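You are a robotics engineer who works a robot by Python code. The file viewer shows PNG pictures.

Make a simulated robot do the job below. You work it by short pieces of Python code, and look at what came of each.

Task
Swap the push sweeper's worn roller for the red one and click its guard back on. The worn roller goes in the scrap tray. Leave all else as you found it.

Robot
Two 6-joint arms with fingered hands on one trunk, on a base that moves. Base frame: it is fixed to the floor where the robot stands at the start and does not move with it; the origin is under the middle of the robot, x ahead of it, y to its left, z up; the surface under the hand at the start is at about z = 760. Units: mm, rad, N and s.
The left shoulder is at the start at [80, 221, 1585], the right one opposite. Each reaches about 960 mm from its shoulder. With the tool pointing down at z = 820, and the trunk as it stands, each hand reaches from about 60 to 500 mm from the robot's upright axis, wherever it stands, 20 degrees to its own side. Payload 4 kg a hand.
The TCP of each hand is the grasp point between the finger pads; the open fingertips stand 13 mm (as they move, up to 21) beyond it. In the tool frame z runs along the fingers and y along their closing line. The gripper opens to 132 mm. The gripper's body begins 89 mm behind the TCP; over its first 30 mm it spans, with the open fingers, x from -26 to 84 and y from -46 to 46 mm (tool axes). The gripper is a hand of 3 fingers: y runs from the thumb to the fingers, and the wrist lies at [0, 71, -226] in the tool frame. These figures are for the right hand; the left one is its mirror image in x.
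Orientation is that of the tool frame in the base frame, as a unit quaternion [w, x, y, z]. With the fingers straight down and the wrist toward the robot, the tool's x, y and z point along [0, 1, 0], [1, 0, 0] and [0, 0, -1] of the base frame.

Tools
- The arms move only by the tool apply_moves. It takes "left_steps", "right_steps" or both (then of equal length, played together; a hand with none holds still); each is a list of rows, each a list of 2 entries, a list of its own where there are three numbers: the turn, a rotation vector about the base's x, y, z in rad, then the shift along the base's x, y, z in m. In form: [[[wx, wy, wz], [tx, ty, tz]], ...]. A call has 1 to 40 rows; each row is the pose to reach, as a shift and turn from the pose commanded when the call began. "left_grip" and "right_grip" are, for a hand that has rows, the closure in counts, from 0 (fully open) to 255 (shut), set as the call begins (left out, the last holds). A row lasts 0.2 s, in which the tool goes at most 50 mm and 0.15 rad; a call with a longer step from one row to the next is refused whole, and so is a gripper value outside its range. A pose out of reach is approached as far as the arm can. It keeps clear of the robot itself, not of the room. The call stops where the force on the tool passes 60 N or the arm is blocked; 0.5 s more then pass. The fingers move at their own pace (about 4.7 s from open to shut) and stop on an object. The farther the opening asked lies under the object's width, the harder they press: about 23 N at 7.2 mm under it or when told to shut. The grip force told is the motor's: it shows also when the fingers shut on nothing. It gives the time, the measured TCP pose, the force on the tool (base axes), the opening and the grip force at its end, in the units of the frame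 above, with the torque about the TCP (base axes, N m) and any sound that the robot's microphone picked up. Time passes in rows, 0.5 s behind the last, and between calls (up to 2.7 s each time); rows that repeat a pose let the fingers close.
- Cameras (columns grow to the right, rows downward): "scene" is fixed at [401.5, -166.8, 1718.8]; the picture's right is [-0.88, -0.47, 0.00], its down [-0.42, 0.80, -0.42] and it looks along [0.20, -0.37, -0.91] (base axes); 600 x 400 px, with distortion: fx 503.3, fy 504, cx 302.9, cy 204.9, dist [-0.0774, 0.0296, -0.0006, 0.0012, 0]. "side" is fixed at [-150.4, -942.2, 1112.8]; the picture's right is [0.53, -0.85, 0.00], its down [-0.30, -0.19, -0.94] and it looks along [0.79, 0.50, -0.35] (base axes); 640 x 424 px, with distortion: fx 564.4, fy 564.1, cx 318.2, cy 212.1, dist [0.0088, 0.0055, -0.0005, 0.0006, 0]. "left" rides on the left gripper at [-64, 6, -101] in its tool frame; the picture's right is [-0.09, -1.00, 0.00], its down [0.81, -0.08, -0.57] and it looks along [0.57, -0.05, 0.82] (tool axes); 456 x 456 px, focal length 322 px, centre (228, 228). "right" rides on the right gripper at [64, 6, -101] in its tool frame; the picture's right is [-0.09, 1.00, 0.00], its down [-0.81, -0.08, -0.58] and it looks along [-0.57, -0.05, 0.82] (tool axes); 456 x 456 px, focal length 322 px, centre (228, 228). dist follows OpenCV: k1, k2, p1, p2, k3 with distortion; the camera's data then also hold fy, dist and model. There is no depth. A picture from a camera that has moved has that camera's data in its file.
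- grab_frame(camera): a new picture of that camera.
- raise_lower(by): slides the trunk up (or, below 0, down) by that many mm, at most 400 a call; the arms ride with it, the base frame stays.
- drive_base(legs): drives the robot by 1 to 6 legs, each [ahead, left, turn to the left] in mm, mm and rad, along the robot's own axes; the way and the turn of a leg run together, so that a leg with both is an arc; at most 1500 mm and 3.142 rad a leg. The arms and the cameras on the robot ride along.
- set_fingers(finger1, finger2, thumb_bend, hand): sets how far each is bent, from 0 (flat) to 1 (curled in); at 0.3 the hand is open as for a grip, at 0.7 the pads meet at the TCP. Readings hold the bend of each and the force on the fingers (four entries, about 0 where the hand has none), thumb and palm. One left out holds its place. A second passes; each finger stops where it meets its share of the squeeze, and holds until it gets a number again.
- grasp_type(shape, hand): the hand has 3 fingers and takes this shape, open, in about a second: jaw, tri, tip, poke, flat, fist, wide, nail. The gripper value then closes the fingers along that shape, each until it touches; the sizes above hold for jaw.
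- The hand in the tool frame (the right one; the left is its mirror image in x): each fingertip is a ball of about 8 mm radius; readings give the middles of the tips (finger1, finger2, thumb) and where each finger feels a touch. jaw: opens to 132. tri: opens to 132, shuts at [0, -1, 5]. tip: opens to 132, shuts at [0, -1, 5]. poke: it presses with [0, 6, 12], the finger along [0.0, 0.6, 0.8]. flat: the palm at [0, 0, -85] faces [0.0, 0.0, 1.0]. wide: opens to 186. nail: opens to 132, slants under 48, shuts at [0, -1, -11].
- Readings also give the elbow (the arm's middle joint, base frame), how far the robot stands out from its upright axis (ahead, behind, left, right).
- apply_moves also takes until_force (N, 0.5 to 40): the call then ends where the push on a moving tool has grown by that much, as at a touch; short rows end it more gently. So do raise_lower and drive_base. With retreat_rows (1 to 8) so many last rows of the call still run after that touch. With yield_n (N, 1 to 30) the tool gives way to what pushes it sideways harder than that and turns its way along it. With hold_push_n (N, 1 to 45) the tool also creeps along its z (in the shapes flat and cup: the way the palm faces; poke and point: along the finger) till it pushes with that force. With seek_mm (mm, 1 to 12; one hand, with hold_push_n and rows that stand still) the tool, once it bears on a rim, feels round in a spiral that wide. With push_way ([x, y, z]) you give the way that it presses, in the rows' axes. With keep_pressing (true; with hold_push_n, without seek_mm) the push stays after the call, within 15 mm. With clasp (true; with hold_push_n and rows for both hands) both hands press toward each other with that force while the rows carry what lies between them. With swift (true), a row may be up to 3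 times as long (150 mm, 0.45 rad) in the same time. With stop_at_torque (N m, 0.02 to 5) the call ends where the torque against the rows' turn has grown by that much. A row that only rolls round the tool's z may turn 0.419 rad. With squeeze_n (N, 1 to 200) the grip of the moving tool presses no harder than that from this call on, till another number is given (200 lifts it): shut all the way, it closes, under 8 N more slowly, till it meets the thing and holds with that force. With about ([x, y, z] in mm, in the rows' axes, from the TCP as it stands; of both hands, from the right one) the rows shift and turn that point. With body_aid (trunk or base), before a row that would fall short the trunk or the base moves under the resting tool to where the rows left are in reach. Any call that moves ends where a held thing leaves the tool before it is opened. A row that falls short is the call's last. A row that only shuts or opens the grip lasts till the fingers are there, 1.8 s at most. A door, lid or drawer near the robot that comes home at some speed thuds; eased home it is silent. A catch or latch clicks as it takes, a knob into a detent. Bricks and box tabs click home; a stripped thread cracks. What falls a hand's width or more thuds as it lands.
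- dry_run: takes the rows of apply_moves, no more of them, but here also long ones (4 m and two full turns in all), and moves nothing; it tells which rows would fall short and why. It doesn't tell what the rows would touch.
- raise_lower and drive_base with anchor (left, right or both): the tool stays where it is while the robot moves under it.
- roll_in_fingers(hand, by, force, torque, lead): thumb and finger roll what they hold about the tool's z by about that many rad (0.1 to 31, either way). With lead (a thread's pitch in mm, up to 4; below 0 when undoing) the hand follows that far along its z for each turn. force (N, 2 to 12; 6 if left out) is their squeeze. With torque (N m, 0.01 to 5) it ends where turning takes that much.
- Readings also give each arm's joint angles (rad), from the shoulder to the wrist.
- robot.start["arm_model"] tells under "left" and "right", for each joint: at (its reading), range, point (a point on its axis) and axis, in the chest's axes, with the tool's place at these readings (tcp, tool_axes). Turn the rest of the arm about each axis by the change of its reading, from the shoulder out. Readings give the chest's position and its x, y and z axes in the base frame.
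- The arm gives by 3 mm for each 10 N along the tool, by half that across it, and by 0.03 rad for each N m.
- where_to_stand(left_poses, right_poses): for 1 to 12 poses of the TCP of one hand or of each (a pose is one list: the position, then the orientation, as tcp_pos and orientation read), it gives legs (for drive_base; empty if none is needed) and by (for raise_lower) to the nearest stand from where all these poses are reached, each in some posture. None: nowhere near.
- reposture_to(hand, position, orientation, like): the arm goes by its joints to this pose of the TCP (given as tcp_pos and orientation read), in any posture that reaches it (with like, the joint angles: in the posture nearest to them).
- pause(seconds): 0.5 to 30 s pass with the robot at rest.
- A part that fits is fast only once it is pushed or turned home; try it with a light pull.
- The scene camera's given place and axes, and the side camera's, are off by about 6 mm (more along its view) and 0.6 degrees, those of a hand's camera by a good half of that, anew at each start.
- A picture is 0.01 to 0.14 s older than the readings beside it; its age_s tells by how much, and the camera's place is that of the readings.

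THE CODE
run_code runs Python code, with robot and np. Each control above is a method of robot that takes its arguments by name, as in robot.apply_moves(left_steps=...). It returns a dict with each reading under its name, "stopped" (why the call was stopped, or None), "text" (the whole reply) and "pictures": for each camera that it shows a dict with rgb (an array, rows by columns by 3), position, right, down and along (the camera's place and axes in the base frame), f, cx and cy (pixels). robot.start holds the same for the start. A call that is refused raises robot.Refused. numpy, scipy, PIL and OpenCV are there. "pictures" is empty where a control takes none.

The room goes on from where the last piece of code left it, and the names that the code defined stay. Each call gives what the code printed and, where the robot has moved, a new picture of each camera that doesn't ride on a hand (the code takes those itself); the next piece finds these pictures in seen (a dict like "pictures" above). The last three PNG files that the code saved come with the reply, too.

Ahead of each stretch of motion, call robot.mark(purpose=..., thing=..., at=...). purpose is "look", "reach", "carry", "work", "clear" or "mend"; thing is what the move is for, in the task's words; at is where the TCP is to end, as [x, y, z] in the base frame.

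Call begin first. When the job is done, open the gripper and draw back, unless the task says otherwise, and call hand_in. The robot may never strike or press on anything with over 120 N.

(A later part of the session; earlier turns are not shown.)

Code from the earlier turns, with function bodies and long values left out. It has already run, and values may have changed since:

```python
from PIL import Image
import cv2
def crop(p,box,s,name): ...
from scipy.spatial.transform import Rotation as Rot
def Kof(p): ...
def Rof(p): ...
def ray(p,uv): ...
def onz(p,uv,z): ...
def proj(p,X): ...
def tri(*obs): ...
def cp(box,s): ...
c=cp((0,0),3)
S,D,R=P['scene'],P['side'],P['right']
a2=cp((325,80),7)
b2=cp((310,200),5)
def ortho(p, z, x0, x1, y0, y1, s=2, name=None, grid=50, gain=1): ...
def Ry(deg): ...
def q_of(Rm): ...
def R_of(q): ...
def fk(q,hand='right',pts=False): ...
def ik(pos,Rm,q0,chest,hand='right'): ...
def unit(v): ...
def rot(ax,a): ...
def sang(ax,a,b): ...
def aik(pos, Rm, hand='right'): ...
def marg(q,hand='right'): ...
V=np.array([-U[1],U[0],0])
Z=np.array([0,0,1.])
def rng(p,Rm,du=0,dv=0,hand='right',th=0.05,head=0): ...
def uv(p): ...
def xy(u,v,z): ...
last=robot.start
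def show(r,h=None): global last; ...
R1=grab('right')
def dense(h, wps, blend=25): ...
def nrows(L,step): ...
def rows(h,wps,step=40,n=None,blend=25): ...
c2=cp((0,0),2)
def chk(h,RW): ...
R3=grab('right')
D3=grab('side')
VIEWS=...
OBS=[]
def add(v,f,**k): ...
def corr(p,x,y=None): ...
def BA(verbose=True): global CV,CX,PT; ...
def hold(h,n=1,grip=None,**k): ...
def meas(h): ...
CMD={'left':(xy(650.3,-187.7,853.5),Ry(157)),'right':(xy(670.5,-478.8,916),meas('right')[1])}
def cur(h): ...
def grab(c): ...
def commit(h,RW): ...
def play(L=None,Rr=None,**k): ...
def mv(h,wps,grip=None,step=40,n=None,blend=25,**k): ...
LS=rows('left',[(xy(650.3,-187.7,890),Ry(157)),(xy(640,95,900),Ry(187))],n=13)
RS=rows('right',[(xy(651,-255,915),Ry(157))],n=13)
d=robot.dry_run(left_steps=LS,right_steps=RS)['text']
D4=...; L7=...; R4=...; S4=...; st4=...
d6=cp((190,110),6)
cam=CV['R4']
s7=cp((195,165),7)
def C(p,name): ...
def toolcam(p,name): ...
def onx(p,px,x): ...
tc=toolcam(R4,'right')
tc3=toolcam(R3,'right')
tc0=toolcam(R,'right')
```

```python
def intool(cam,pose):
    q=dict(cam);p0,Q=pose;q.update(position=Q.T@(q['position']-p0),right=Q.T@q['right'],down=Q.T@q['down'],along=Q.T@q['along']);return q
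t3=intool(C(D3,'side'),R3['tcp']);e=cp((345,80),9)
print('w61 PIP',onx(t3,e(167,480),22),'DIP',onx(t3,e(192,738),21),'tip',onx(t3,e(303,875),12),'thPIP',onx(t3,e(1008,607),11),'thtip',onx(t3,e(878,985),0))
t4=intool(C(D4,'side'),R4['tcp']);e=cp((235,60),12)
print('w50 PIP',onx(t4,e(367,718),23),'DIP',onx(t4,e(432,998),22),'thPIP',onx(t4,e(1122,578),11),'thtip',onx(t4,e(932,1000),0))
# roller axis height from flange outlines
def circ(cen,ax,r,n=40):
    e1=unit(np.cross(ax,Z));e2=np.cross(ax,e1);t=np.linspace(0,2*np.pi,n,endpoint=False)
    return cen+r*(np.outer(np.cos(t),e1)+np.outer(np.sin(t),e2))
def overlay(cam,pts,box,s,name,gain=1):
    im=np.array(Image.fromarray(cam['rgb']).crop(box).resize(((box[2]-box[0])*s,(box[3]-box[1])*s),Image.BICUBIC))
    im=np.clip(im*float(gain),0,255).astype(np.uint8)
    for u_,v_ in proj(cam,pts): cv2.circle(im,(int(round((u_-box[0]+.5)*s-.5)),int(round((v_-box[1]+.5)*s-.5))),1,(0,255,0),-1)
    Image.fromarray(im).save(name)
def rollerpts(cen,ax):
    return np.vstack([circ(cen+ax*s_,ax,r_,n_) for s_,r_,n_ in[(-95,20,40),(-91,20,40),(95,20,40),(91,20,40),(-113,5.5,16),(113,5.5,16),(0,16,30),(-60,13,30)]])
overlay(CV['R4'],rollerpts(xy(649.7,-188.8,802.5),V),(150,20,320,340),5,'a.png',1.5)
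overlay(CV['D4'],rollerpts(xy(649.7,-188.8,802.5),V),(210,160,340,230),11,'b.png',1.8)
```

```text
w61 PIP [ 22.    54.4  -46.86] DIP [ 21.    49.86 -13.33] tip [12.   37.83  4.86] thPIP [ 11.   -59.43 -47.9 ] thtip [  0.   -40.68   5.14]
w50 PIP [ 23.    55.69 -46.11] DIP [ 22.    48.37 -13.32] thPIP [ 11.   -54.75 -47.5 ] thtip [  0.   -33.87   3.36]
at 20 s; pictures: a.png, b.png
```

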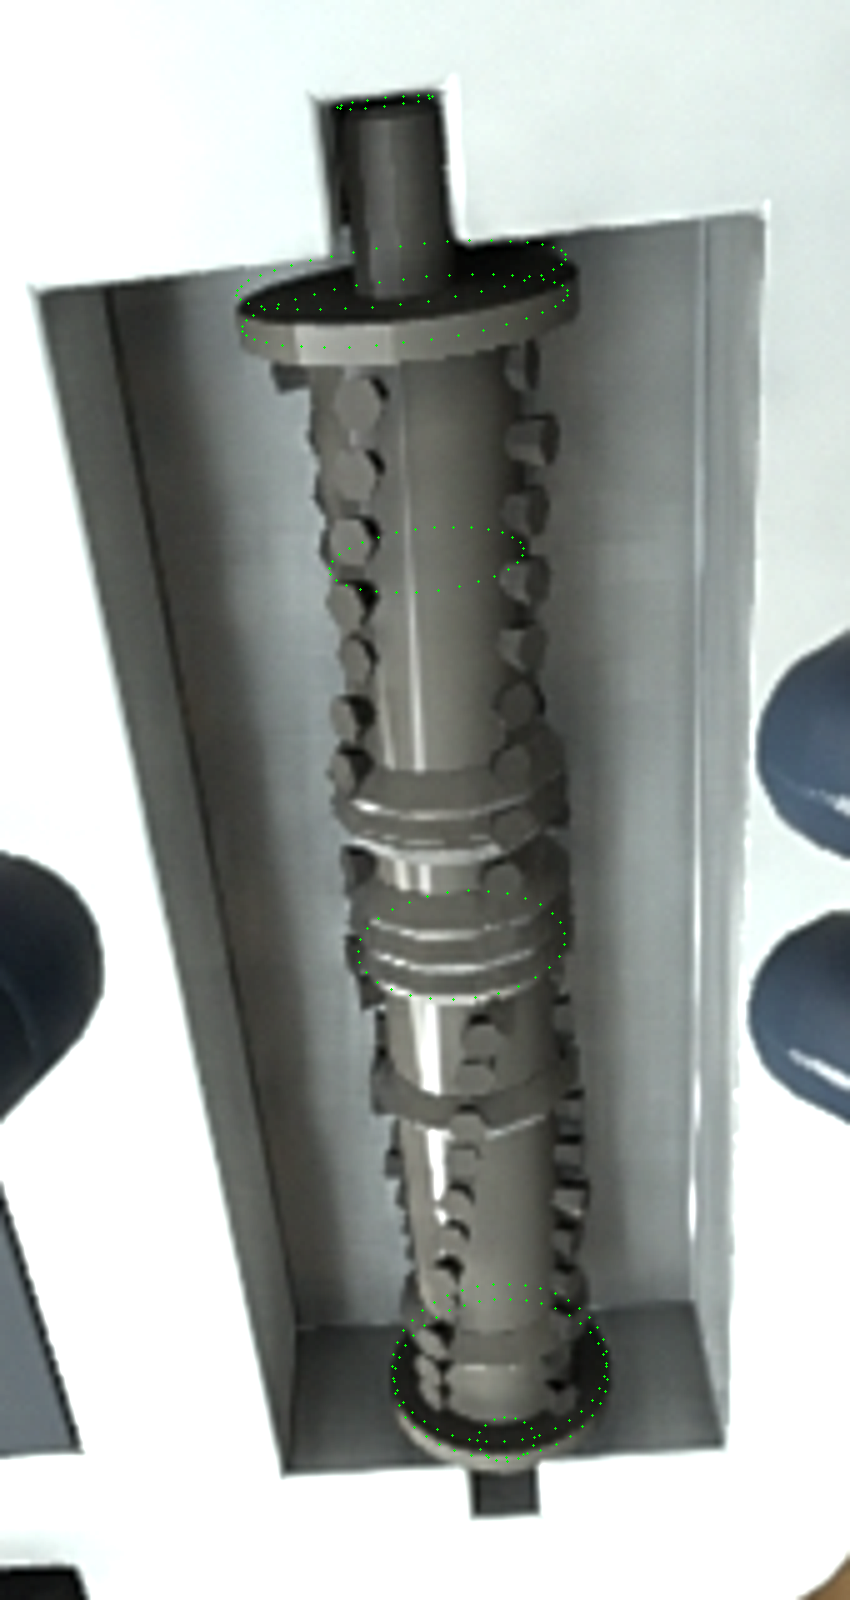

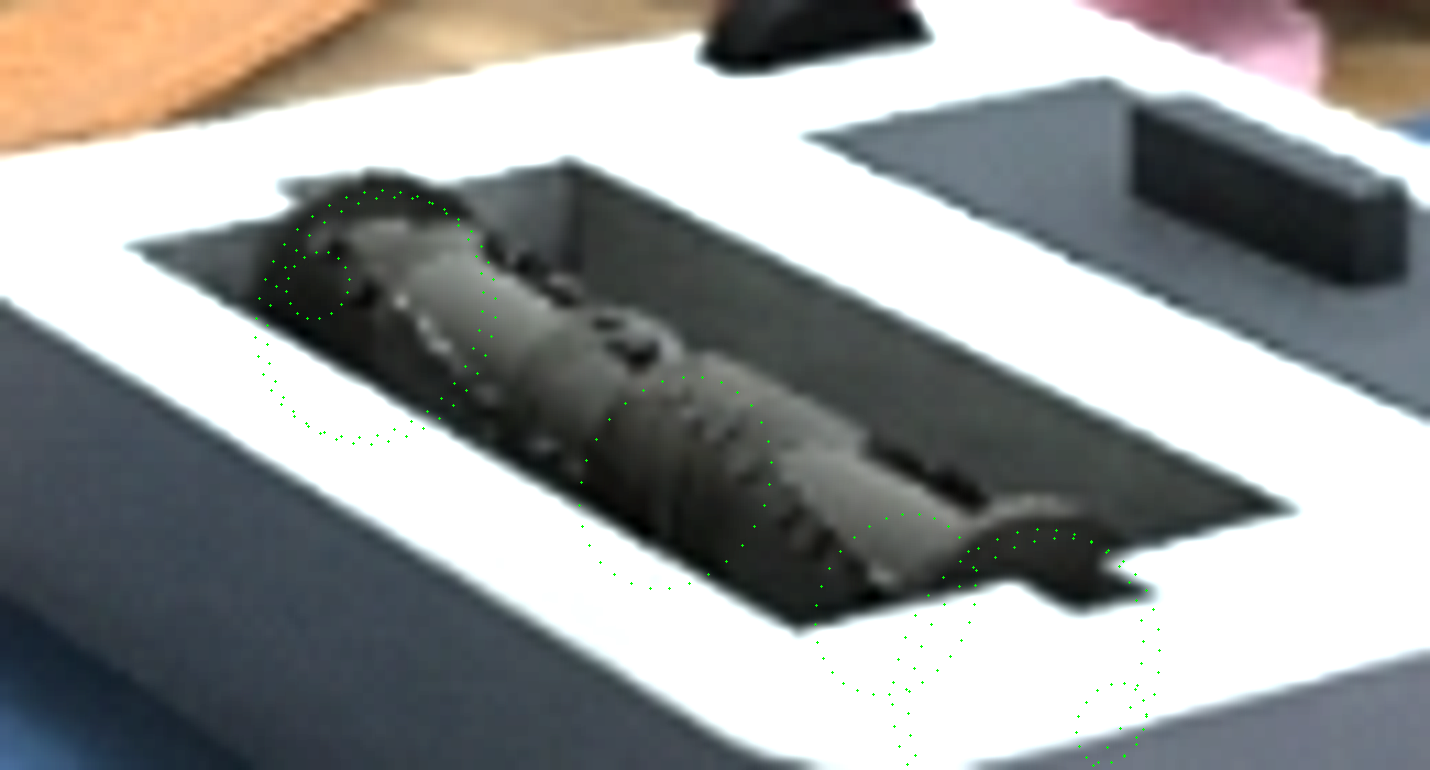

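```python
def sync(h,w=0.5):
    p,Q=CMD[h];pm,Qm=meas(h)
    CMD[h]=(p+w*(pm-p),Rot.from_rotvec(min(1,w*1.6)*Rot.from_matrix(Qm@Q.T).as_rotvec()).as_matrix()@Q)
sync('right')
RW_=rot(V,np.radians(3.5))@Ry(156.8)
W=xy(650,-188.8,820)
robot.mark(purpose='reach',thing='worn roller',at=W.tolist())
mv('right',[(W+[0,0,35],RW_),(W,RW_)],grip=185,n=9,blend=15)
R5=grab('right');crop(R5,(0,0,456,456),3,'a.png');crop(grab('side'),(190,110,410,270),6,'c.png')
```

```text
t 22.3 stopped None
right [ 525.  -427.1  819.8] uv [ 650.15 -188.01  819.8 ] yaw 156.81 z [-0.0581, 0.0264] F [0.0, 0.3, 1.2] T [-0.04, 0.02, 0.0] w 37.8 gf 0.1
   q [-0.529, 0.202, 0.0, 1.333, -0.365, -0.998, -2.498] ff [0.1, 0.1, 0.0, 0.1, 0.9, 0.0] tips [[11.9, 26.6, 5.4], [-11.8, 26.1, 5.4], [1.1, -27.5, 4.2]]
chest [38.1, -227.1, 1460.0] {'left_touch': [[-12.0, 29.0, 5.6], [10.7, 29.0, 6.0], [0.4, -28.6, 4.2]], 'right_touch': [None, None, [-0.8, -35.2, 1.2]], "right joints allow a turn about the tool's z of": [5.585, -0.349]}
right cmd [ 650.  -188.8  820. ]
at 22 s; pictures: scene, side, a.png, c.png
```

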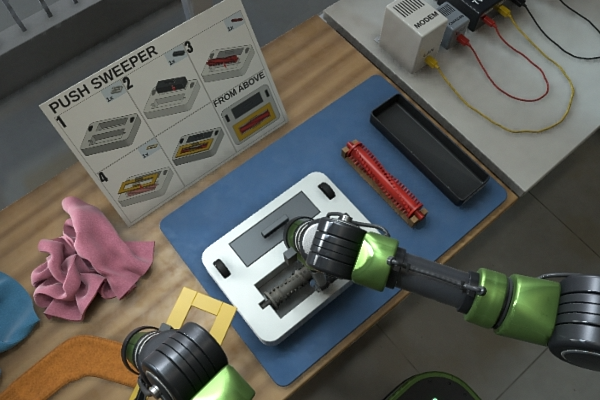

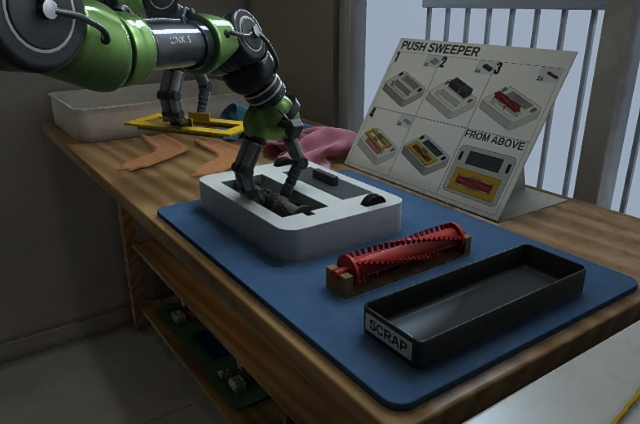

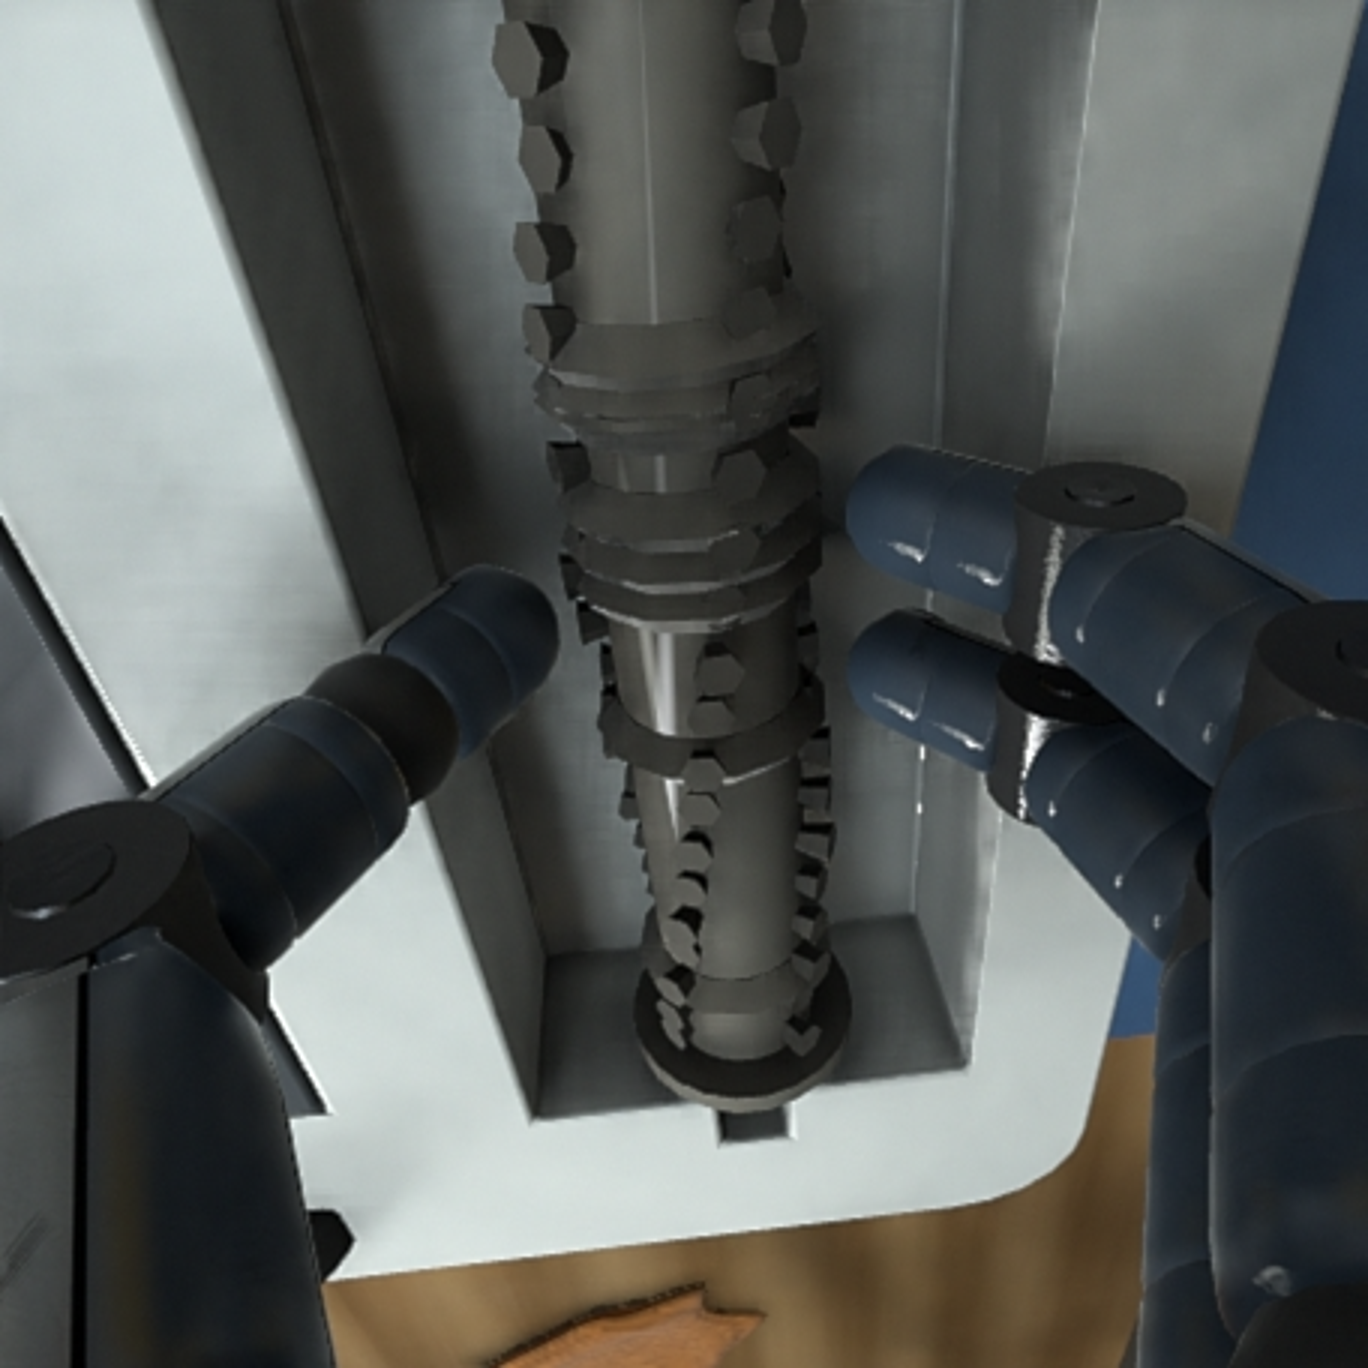

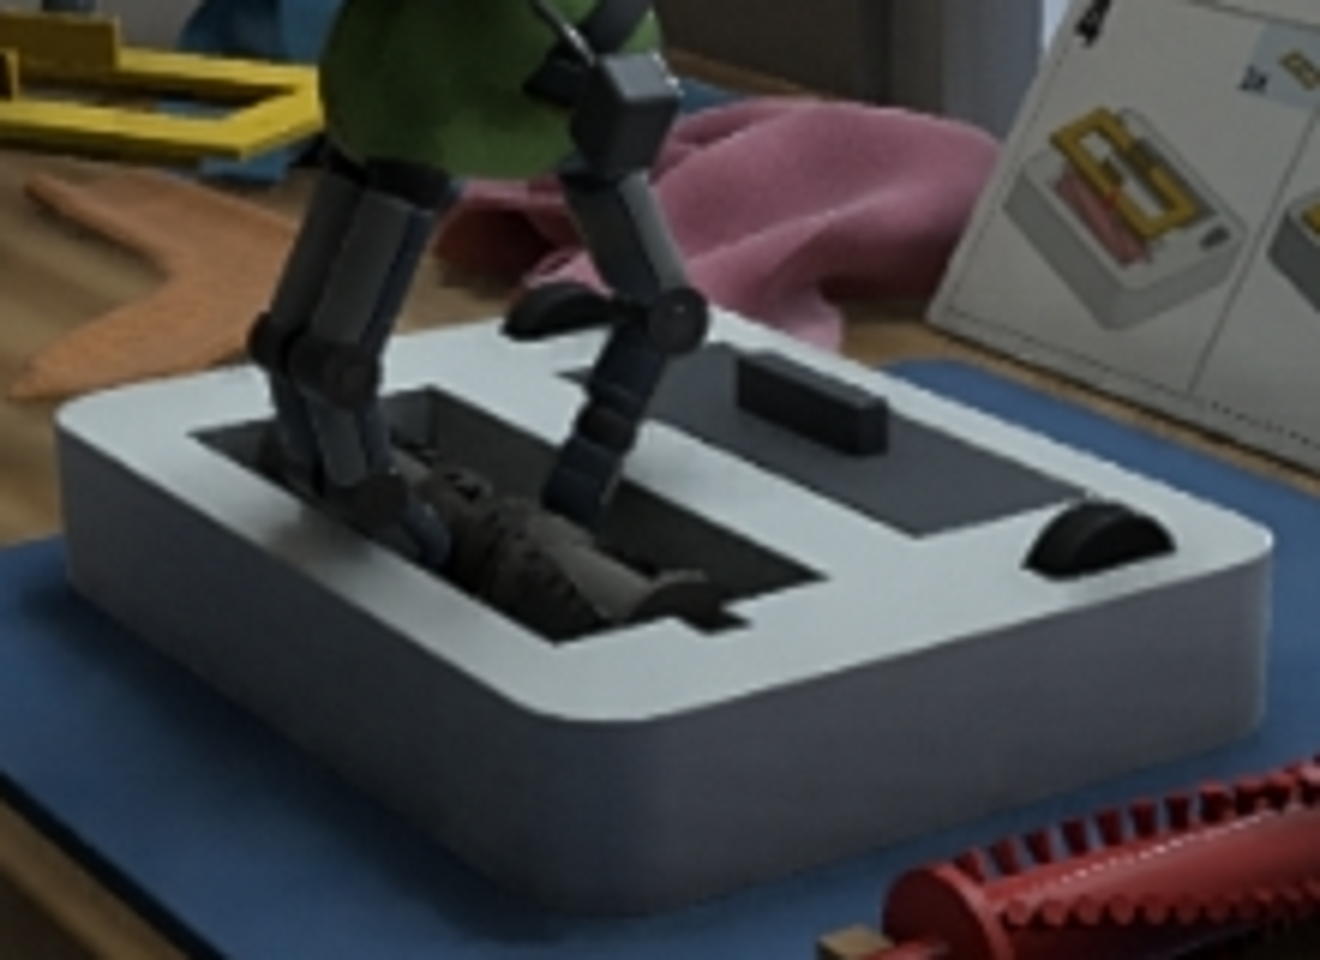

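```python
def rollerpts(cen,ax):
    return np.vstack([circ(cen+ax*s_,ax,r_,n_) for s_,r_,n_ in[(-93,20,40),(-89,20,40),(93,20,40),(89,20,40),(-111.5,6,16),(111.5,6,16),(0,14,30),(-60,14,30)]])
cam=C(R5,'right')
for px in [(530,1120),(972,1070),(143,0),(360,640),(1098,0),(1047,450),(718,1146),(796,1138)]: print(uv(onz(cam,c(*px),820.3)))
p0,Q=R5['tcp'];tips=[p0+Q@np.array(t) for t in last['right_fingertips']];print([uv(t) for t in tips])
overlay(cam,np.vstack([rollerpts(xy(649.5,-188.8,806),V)]+[circ(t,unit(t-cam['position']),8) for t in tips]),(90,0,370,400),4,'a.png',1.5)
```

```text
[690.62 -87.38 820.3 ]
[609.82 -86.37 820.3 ]
[ 690.71 -254.06  820.3 ]
[ 691.16 -190.91  820.3 ]
[ 609.62 -245.86  820.3 ]
[ 609.44 -204.46  820.3 ]
[657.57 -71.44 820.3 ]
[642.6  -70.96 820.3 ]
[array([ 623.22, -199.82,  816.09]), array([ 623.8 , -176.12,  816.09]), array([ 677.32, -189.2 ,  813.85])]
at 22 s; pictures: a.png
```

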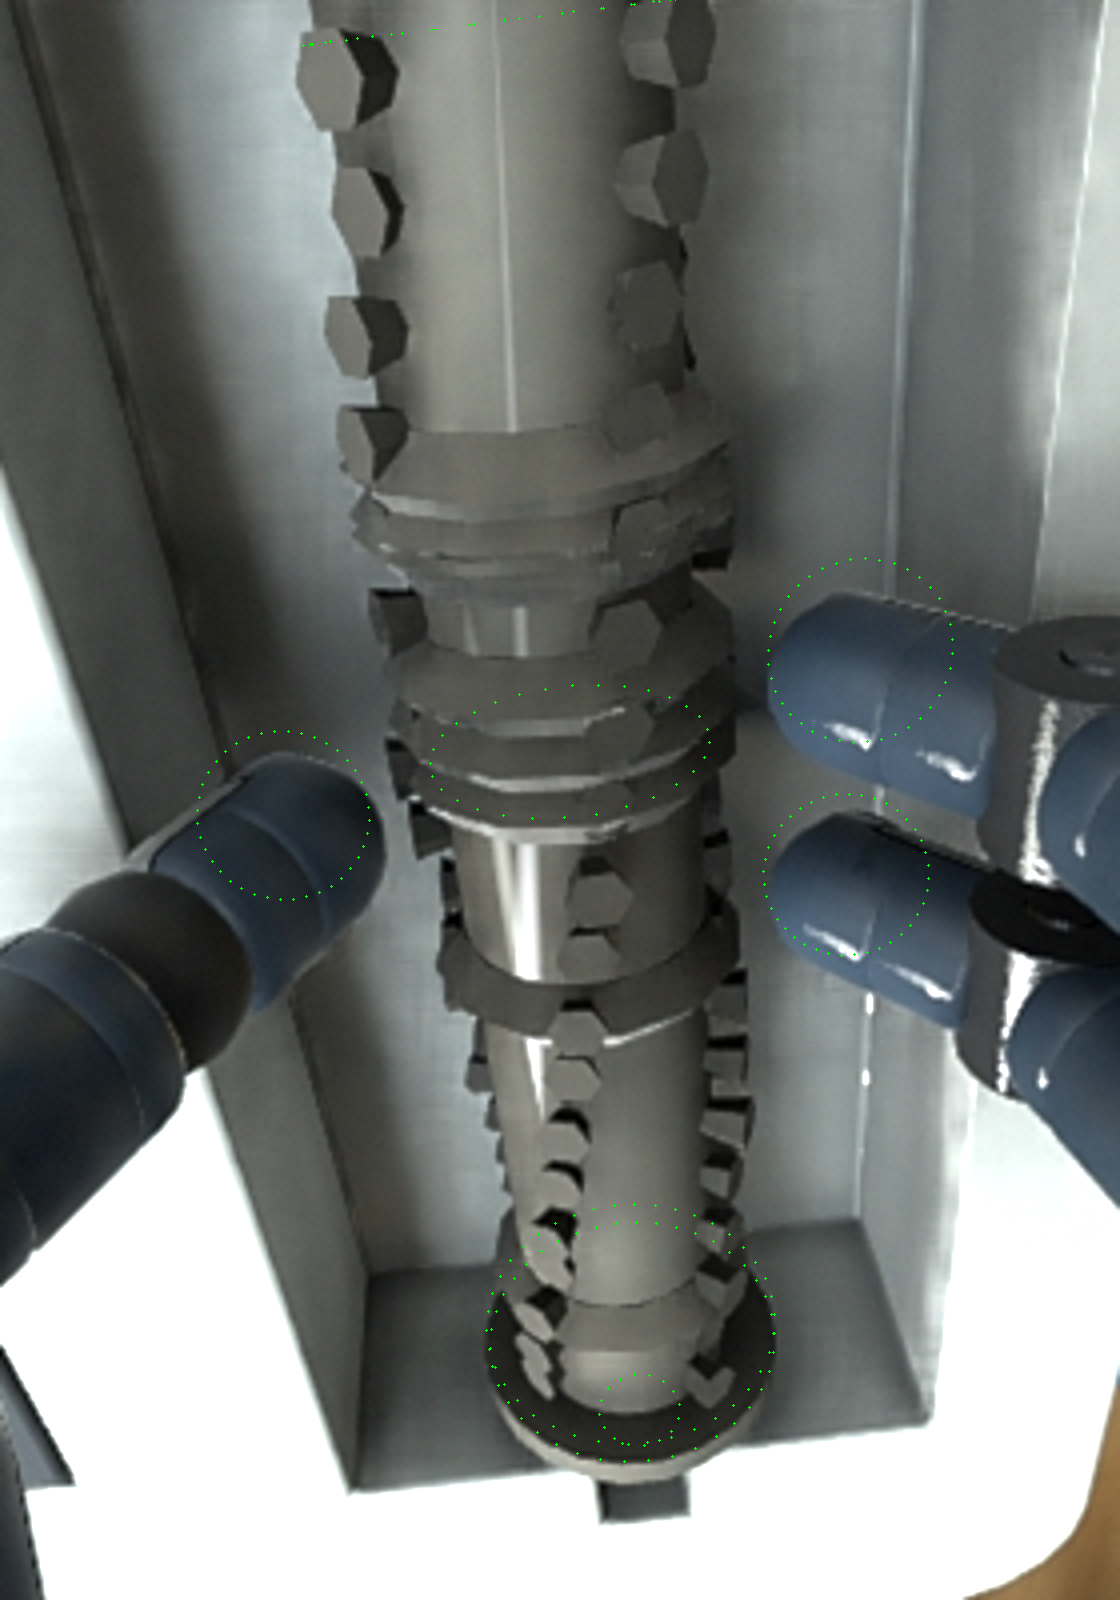

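```python
def rel(lst): return [[[0,0,0],(xy(*p)/1000).tolist()] for p in lst]
play(Rr=rel([(0,0,0),(-0.2,0,-1),(-0.4,0,-2),(-0.5,0,-3),(-0.5,0,-3),(-0.5,0,-3)]),right_grip=255,squeeze_n=15)
R6=grab('right');crop(R6,(0,0,456,456),2,'a.png');crop(grab('side'),(190,110,410,270),6,'c.png')
p0,Q=R6['tcp'];print([uv(p0+Q@np.array(t)) for t in last['right_fingertips']]);print([uv(p0+Q@np.array(t)) for t in last['right_touch'] if t])
```

```text
t 24.1 stopped None
right [ 523.4 -426.5  819.5] uv [ 648.44 -188.09  819.5 ] yaw 156.74 z [-0.0559, 0.023] F [-0.8, -0.4, 8.2] T [0.01, 0.02, -0.02] w 33.8 gf 14.6
   q [-0.529, 0.204, 0.0, 1.326, -0.367, -0.993, -2.496] ff [7.4, 7.6, 0.0, 0.1, 14.6, 0.0] tips [[12.8, 24.1, 4.5], [-12.0, 24.4, 5.1], [0.2, -24.9, 3.0]]
chest [36.2, -226.3, 1459.6] {'left_mean force': [-0.18, -0.09, -0.4], 'left_touch': [[-11.9, 28.5, 4.9], [10.9, 29.0, 5.3], [-0.6, -29.0, 4.4]], 'right_mean force': [-0.38, -0.14, 7.65], 'right_touch': [[12.0, 19.1, 6.9], [-12.3, 18.4, 6.9], [0.0, -19.2, 5.0]], "right joints allow a turn about the tool's z of": [3.142, -0.349]}
right cmd [ 649.5 -188.8  817. ]
[array([ 624.05, -200.78,  816.48]), array([ 623.83, -175.98,  815.87]), array([ 673.11, -188.4 ,  815.  ])]
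[array([ 628.9 , -200.01,  813.78]), array([ 629.71, -175.71,  813.71]), array([ 667.3 , -188.18,  813.35])]
at 24 s; pictures: scene, side, a.png, c.png
```

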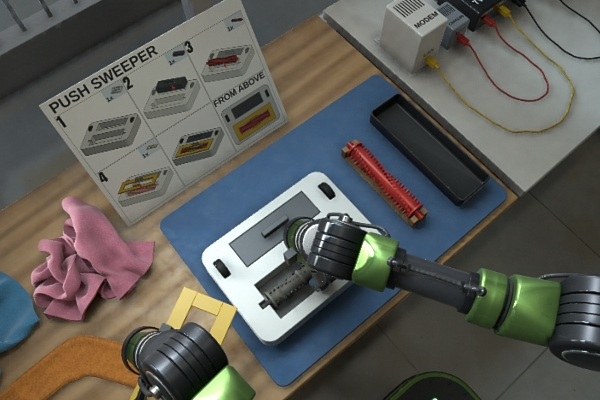

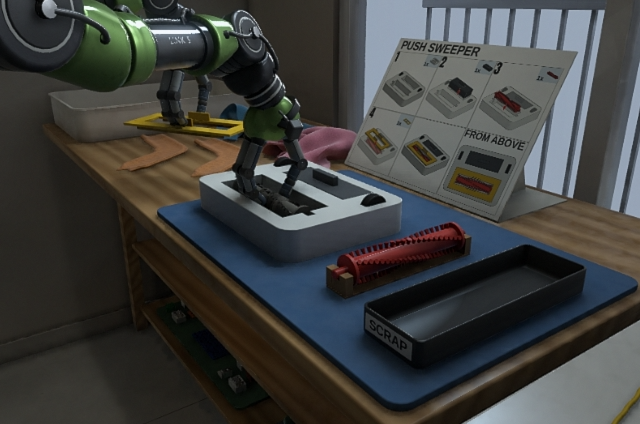

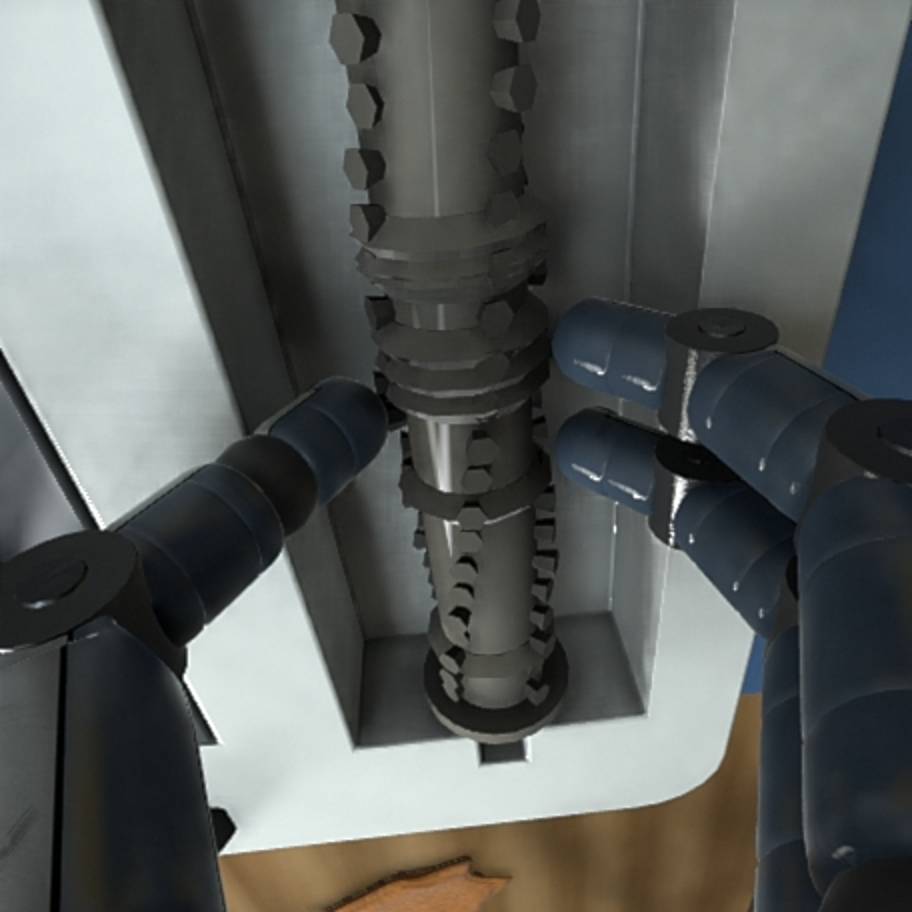

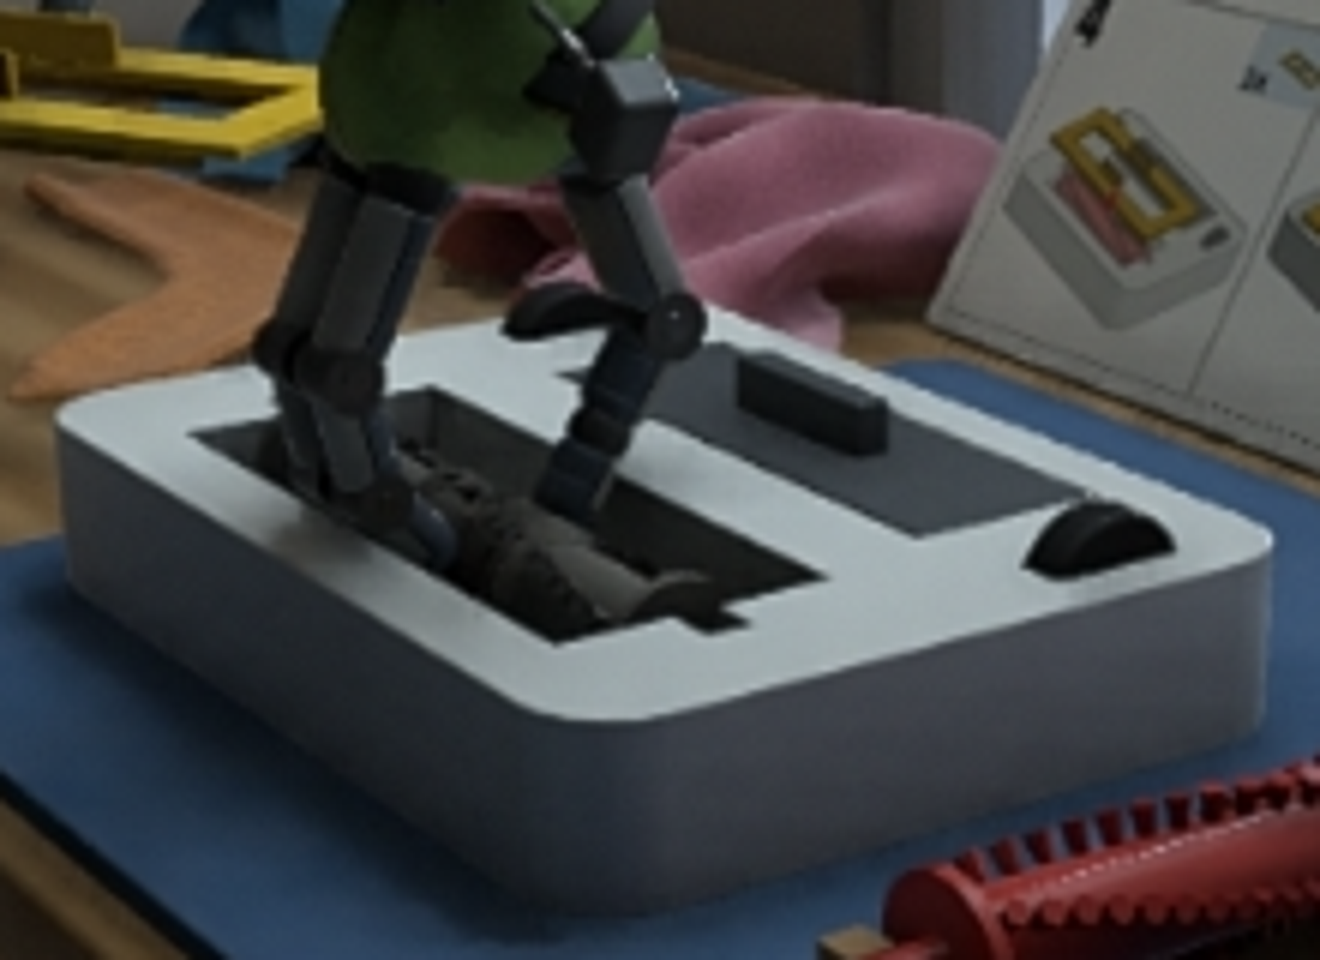

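```python
ws=last
robot.mark(purpose='work',thing='worn roller',at=xy(649.5,-188.8,842).tolist())
play(Rr=rel([(0,0,z) for z in (2,4,6,8,11,15,20,25)]),until_force=28)
R7=grab('right');crop(R7,(0,0,456,456),2,'a.png');crop(grab('side'),(190,110,410,270),6,'c.png')
```

```text
t 26.4 stopped None
right [ 523.  -427.2  841.8] uv [ 648.34 -188.89  841.8 ] yaw 156.74 z [-0.0597, 0.0253] F [-0.5, 0.5, -0.6] T [0.02, 0.01, -0.01] w 31.8 gf 14.9
   q [-0.531, 0.192, 0.0, 1.412, -0.351, -1.063, -2.525] ff [5.6, 5.6, 0.0, 0.0, 10.9, 0.0] tips [[11.5, 22.8, 3.9], [-12.0, 22.6, 5.4], [0.2, -24.0, 2.1]]
chest [36.0, -227.1, 1460.2] {'left_touch': [[-12.0, 29.3, 5.2], [11.1, 28.7, 4.9], [0.1, -28.4, 4.0]], 'right_touch': [[10.6, 16.6, 7.2], [-12.4, 17.4, 7.2], [0.3, -20.0, 5.9]], "right joints allow a turn about the tool's z of": [2.094, -0.349]}
right cmd [ 649.5 -188.8  842. ]
at 26 s; pictures: scene, side, a.png, c.png
```

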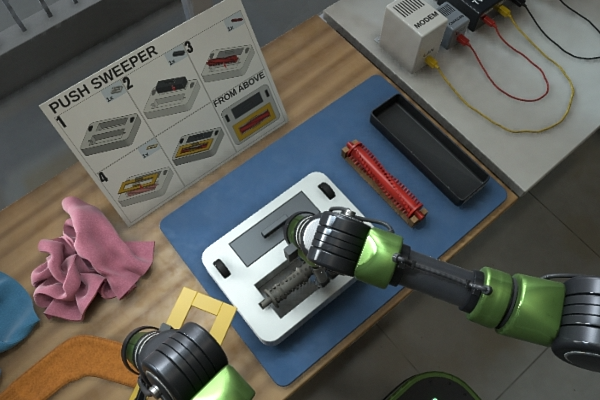

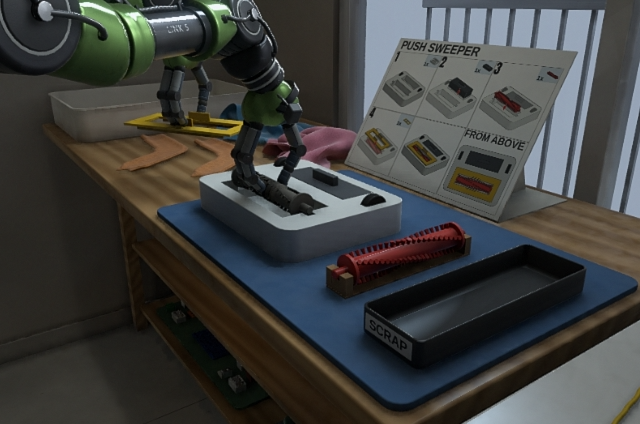

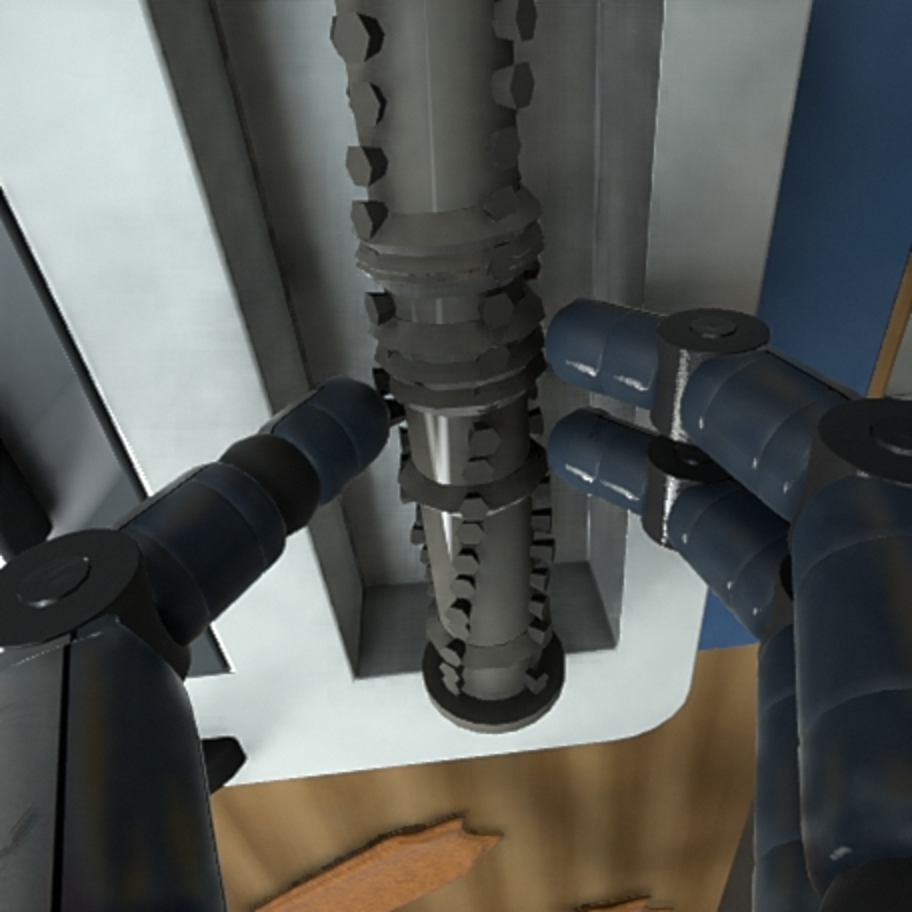

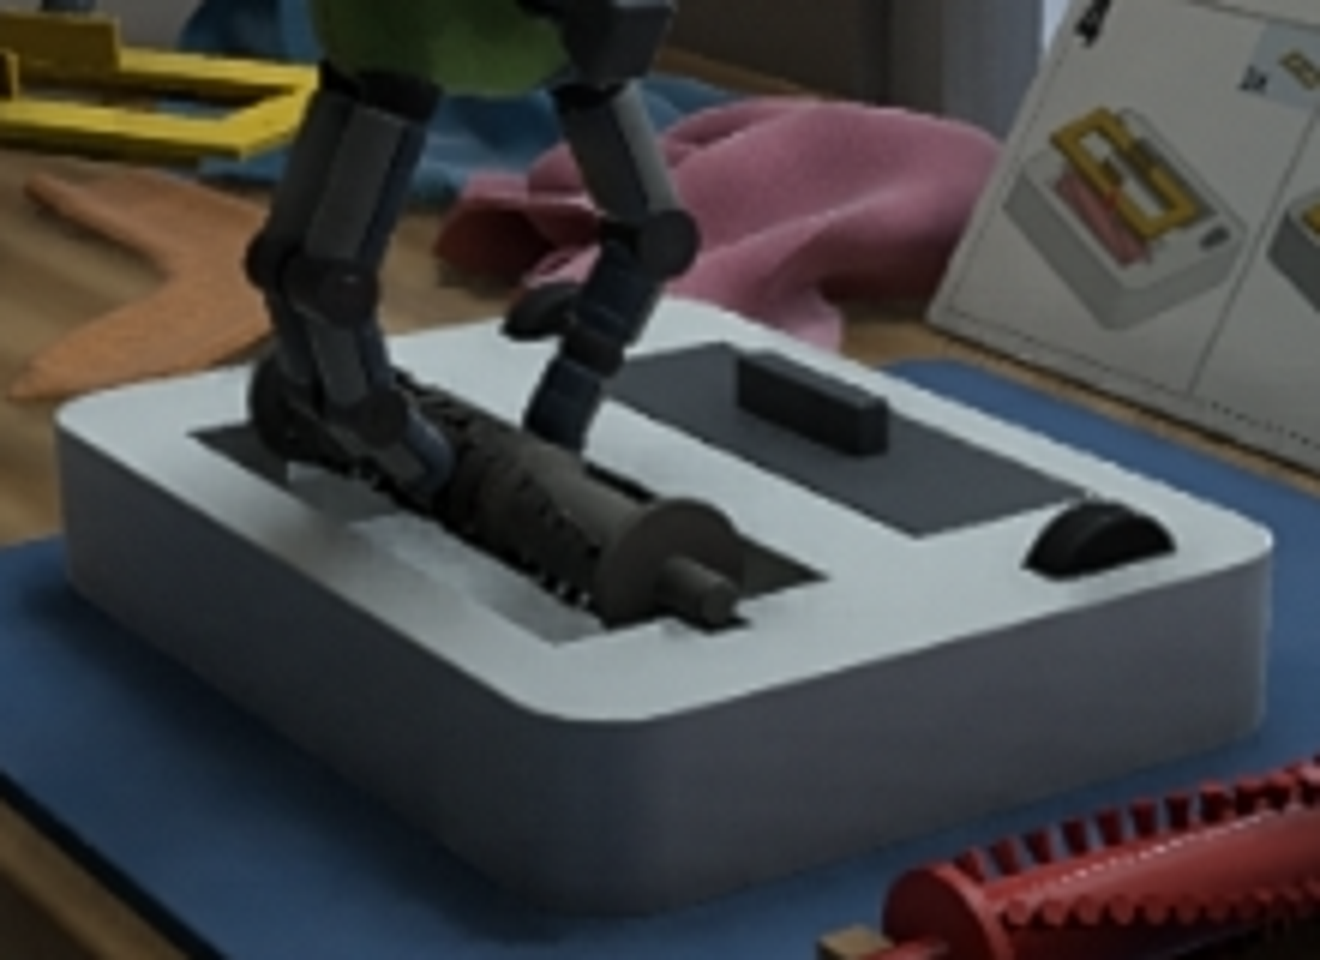

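```python
for sa,sb in [((325,232),(1090,222)),((515,98),(1378,338)),((1150,678),(548,712)),((955,842),(275,522))]:
    X,e=tri((CV['S'],a2(*sa)),(CV['D'],b2(*sb)));print(uv(X),e)
for z in (802,805):
    print('R2',[uv(onz(CV['R2'],c2(*p),z)).round(1).tolist() for p in [(386,5),(359,430),(176,5),(213,390),(335,444)]])
    print('R3',[uv(onz(CV['R3'],c(*p),z)).round(1).tolist() for p in [(508,5),(490,850),(400,888),(18,5),(170,715)]])
    print('L2',[uv(onz(CV['L2'],c2(*p),z)).round(1).tolist() for p in [(315,675),(658,695),(480,650),(480,716)]])
    print('R1',[uv(onz(C(R1,'right'),c2(*p),z)).round(1).tolist() for p in [(692,60),(800,228)]])
print('stand foot',uv(tri((CV['S'],a2(608,1032)),(CV['D'],b2(82,435)))[0]))
print('floor corner',uv(tri((CV['S'],a2(497,165)),(CV['D'],b2(1345,440)))[0]),uv(tri((CV['S'],a2(345,275)),(CV['D'],b2(1070,332)))[0]))
```

```text
[ 842.15 -524.3   804.96] [1.3, 1.3]
[ 841.2  -606.47  805.13] [0.5, 0.5]
[ 568.65 -607.    804.02] [0.6, 0.6]
[ 569.62 -522.39  804.13] [0.5, 0.5]
R2 [[612.1, -518.1, 802.0], [832.4, -520.1, 802.0], [623.9, -607.9, 802.0], [814.7, -608.1, 802.0], [844.9, -534.7, 802.0]]
R3 [[611.4, -521.2, 802.0], [827.4, -520.9, 802.0], [847.8, -549.0, 802.0], [623.1, -609.6, 802.0], [785.9, -609.8, 802.0]]
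L2 [[564.7, -567.6, 802.0], [843.6, -566.7, 802.0], [692.5, -524.4, 802.0], [701.9, -609.8, 802.0]]
R1 [[567.2, -563.9, 802.0], [602.7, -609.0, 802.0]]
R2 [[612.1, -517.9, 805.0], [830.4, -519.8, 805.0], [623.8, -606.9, 805.0], [812.9, -607.1, 805.0], [842.8, -534.4, 805.0]]
R3 [[611.3, -520.8, 805.0], [824.4, -520.4, 805.0], [844.5, -548.2, 805.0], [622.9, -608.0, 805.0], [783.4, -608.1, 805.0]]
L2 [[565.4, -563.4, 805.0], [841.7, -562.6, 805.0], [692.0, -520.6, 805.0], [701.3, -605.3, 805.0]]
R1 [[566.3, -563.6, 805.0], [601.2, -608.1, 805.0]]
stand foot [ 595.95 -416.4   770.64]
floor corner [ 839.11 -603.19  776.15] [ 834.79 -530.52  779.  ]
at 26 s; pictures: none, as the robot has not moved
```

```python
RT=rot(Z,np.radians(-89.8))@RW_
T=xy(705,-565,814)
wps=[(xy(649.5,-188.8,892),RW_),(xy(705,-565,880),RT),(T,RT)]
print(chk('right',rows('right',wps,step=34,blend=30)))
robot.mark(purpose='carry',thing='worn roller',at=xy(705,-565,807).tolist())
r=mv('right',wps,step=34,blend=30)
if not r['stopped'] and r['right_grip_width']>20 and r['right_force'][2]<2:
    play(Rr=rel([(0,0,-z) for z in (3,6,8,10,12,14)]),until_force=3)
R8=grab('right');crop(R8,(0,0,456,456),2,'a.png');crop(grab('side'),(310,170,610,380),4,'c.png')
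```

```text
[(0.46, 129), (0.44, 142), (0.45, 154), (0.51, 158), (0.57, 160), (0.62, 162), (0.67, 162), (0.69, 161), (0.67, 160), (0.65, 157), (0.63, 153), (0.61, 148), (0.59, 142), (0.57, 135), (0.55, 127), (0.53, 117), (0.51, 107), (0.51, 95), (0.57, 77), (0.63, 63), (0.66, 56)]
t 31.0 stopped None
right [ 426.2 -795.3  813.7] uv [ 703.07 -565.55  813.7 ] yaw 67.04 z [0.0225, 0.0607] F [-0.1, -0.1, -0.6] T [0.03, 0.01, 0.0] w 31.8 gf 14.8
   q [0.18, 0.386, 0.0, 1.056, -0.637, -1.36, -1.644] ff [5.5, 5.5, 0.0, 0.0, 10.9, 0.1] tips [[11.5, 22.8, 3.9], [-12.0, 22.6, 5.4], [0.2, -24.0, 2.1]]
chest [36.9, -228.8, 1459.9] {'left_touch': [[-11.9, 29.1, 5.6], [10.9, 28.9, 5.5], [0.1, -29.2, 3.7]], 'right_touch': [[12.0, 16.6, 7.0], [-12.2, 17.8, 6.6], [0.0, -18.0, 5.6]], "right joints allow a turn about the tool's z of": [1.222, -1.047]}
right cmd [ 705. -565.  814.]
t 32.2 stopped stopped in row 4 (right hand): the force on the tool changed by as much as was asked; the commanded pose now lies on the row's line, as far along as the tool got
right [ 426.9 -795.4  809.9] uv [ 703.75 -565.37  809.9 ] yaw 67.04 z [0.0225, 0.0607] F [-0.4, 0.4, 1.1] T [0.02, 0.04, 0.0] w 31.8 gf 15.3
   q [0.18, 0.391, 0.0, 1.037, -0.641, -1.346, -1.635] ff [5.9, 6.1, 0.1, 0.0, 11.2, 0.0] tips [[11.5, 22.8, 3.9], [-12.0, 22.6, 5.4], [0.2, -24.0, 2.1]]
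chest [37.0, -228.7, 1459.9] {'left_touch': [[-11.1, 29.1, 4.8], [11.4, 28.8, 4.9], [-0.4, -28.9, 4.0]], 'right_touch': [[11.1, 16.5, 6.3], [-11.4, 17.3, 6.4], [-0.5, -18.3, 6.5]], "right joints allow a turn about the tool's z of": [1.047, -1.047], 'stopped in row 4 (right hand)': "the force on the tool changed by as much as was asked; the commanded pose now lies on the row's line, as far along as the tool got"}
right cmd [ 703.75 -565.37  809.9 ]
at 32 s; pictures: scene, side, a.png, c.png
```

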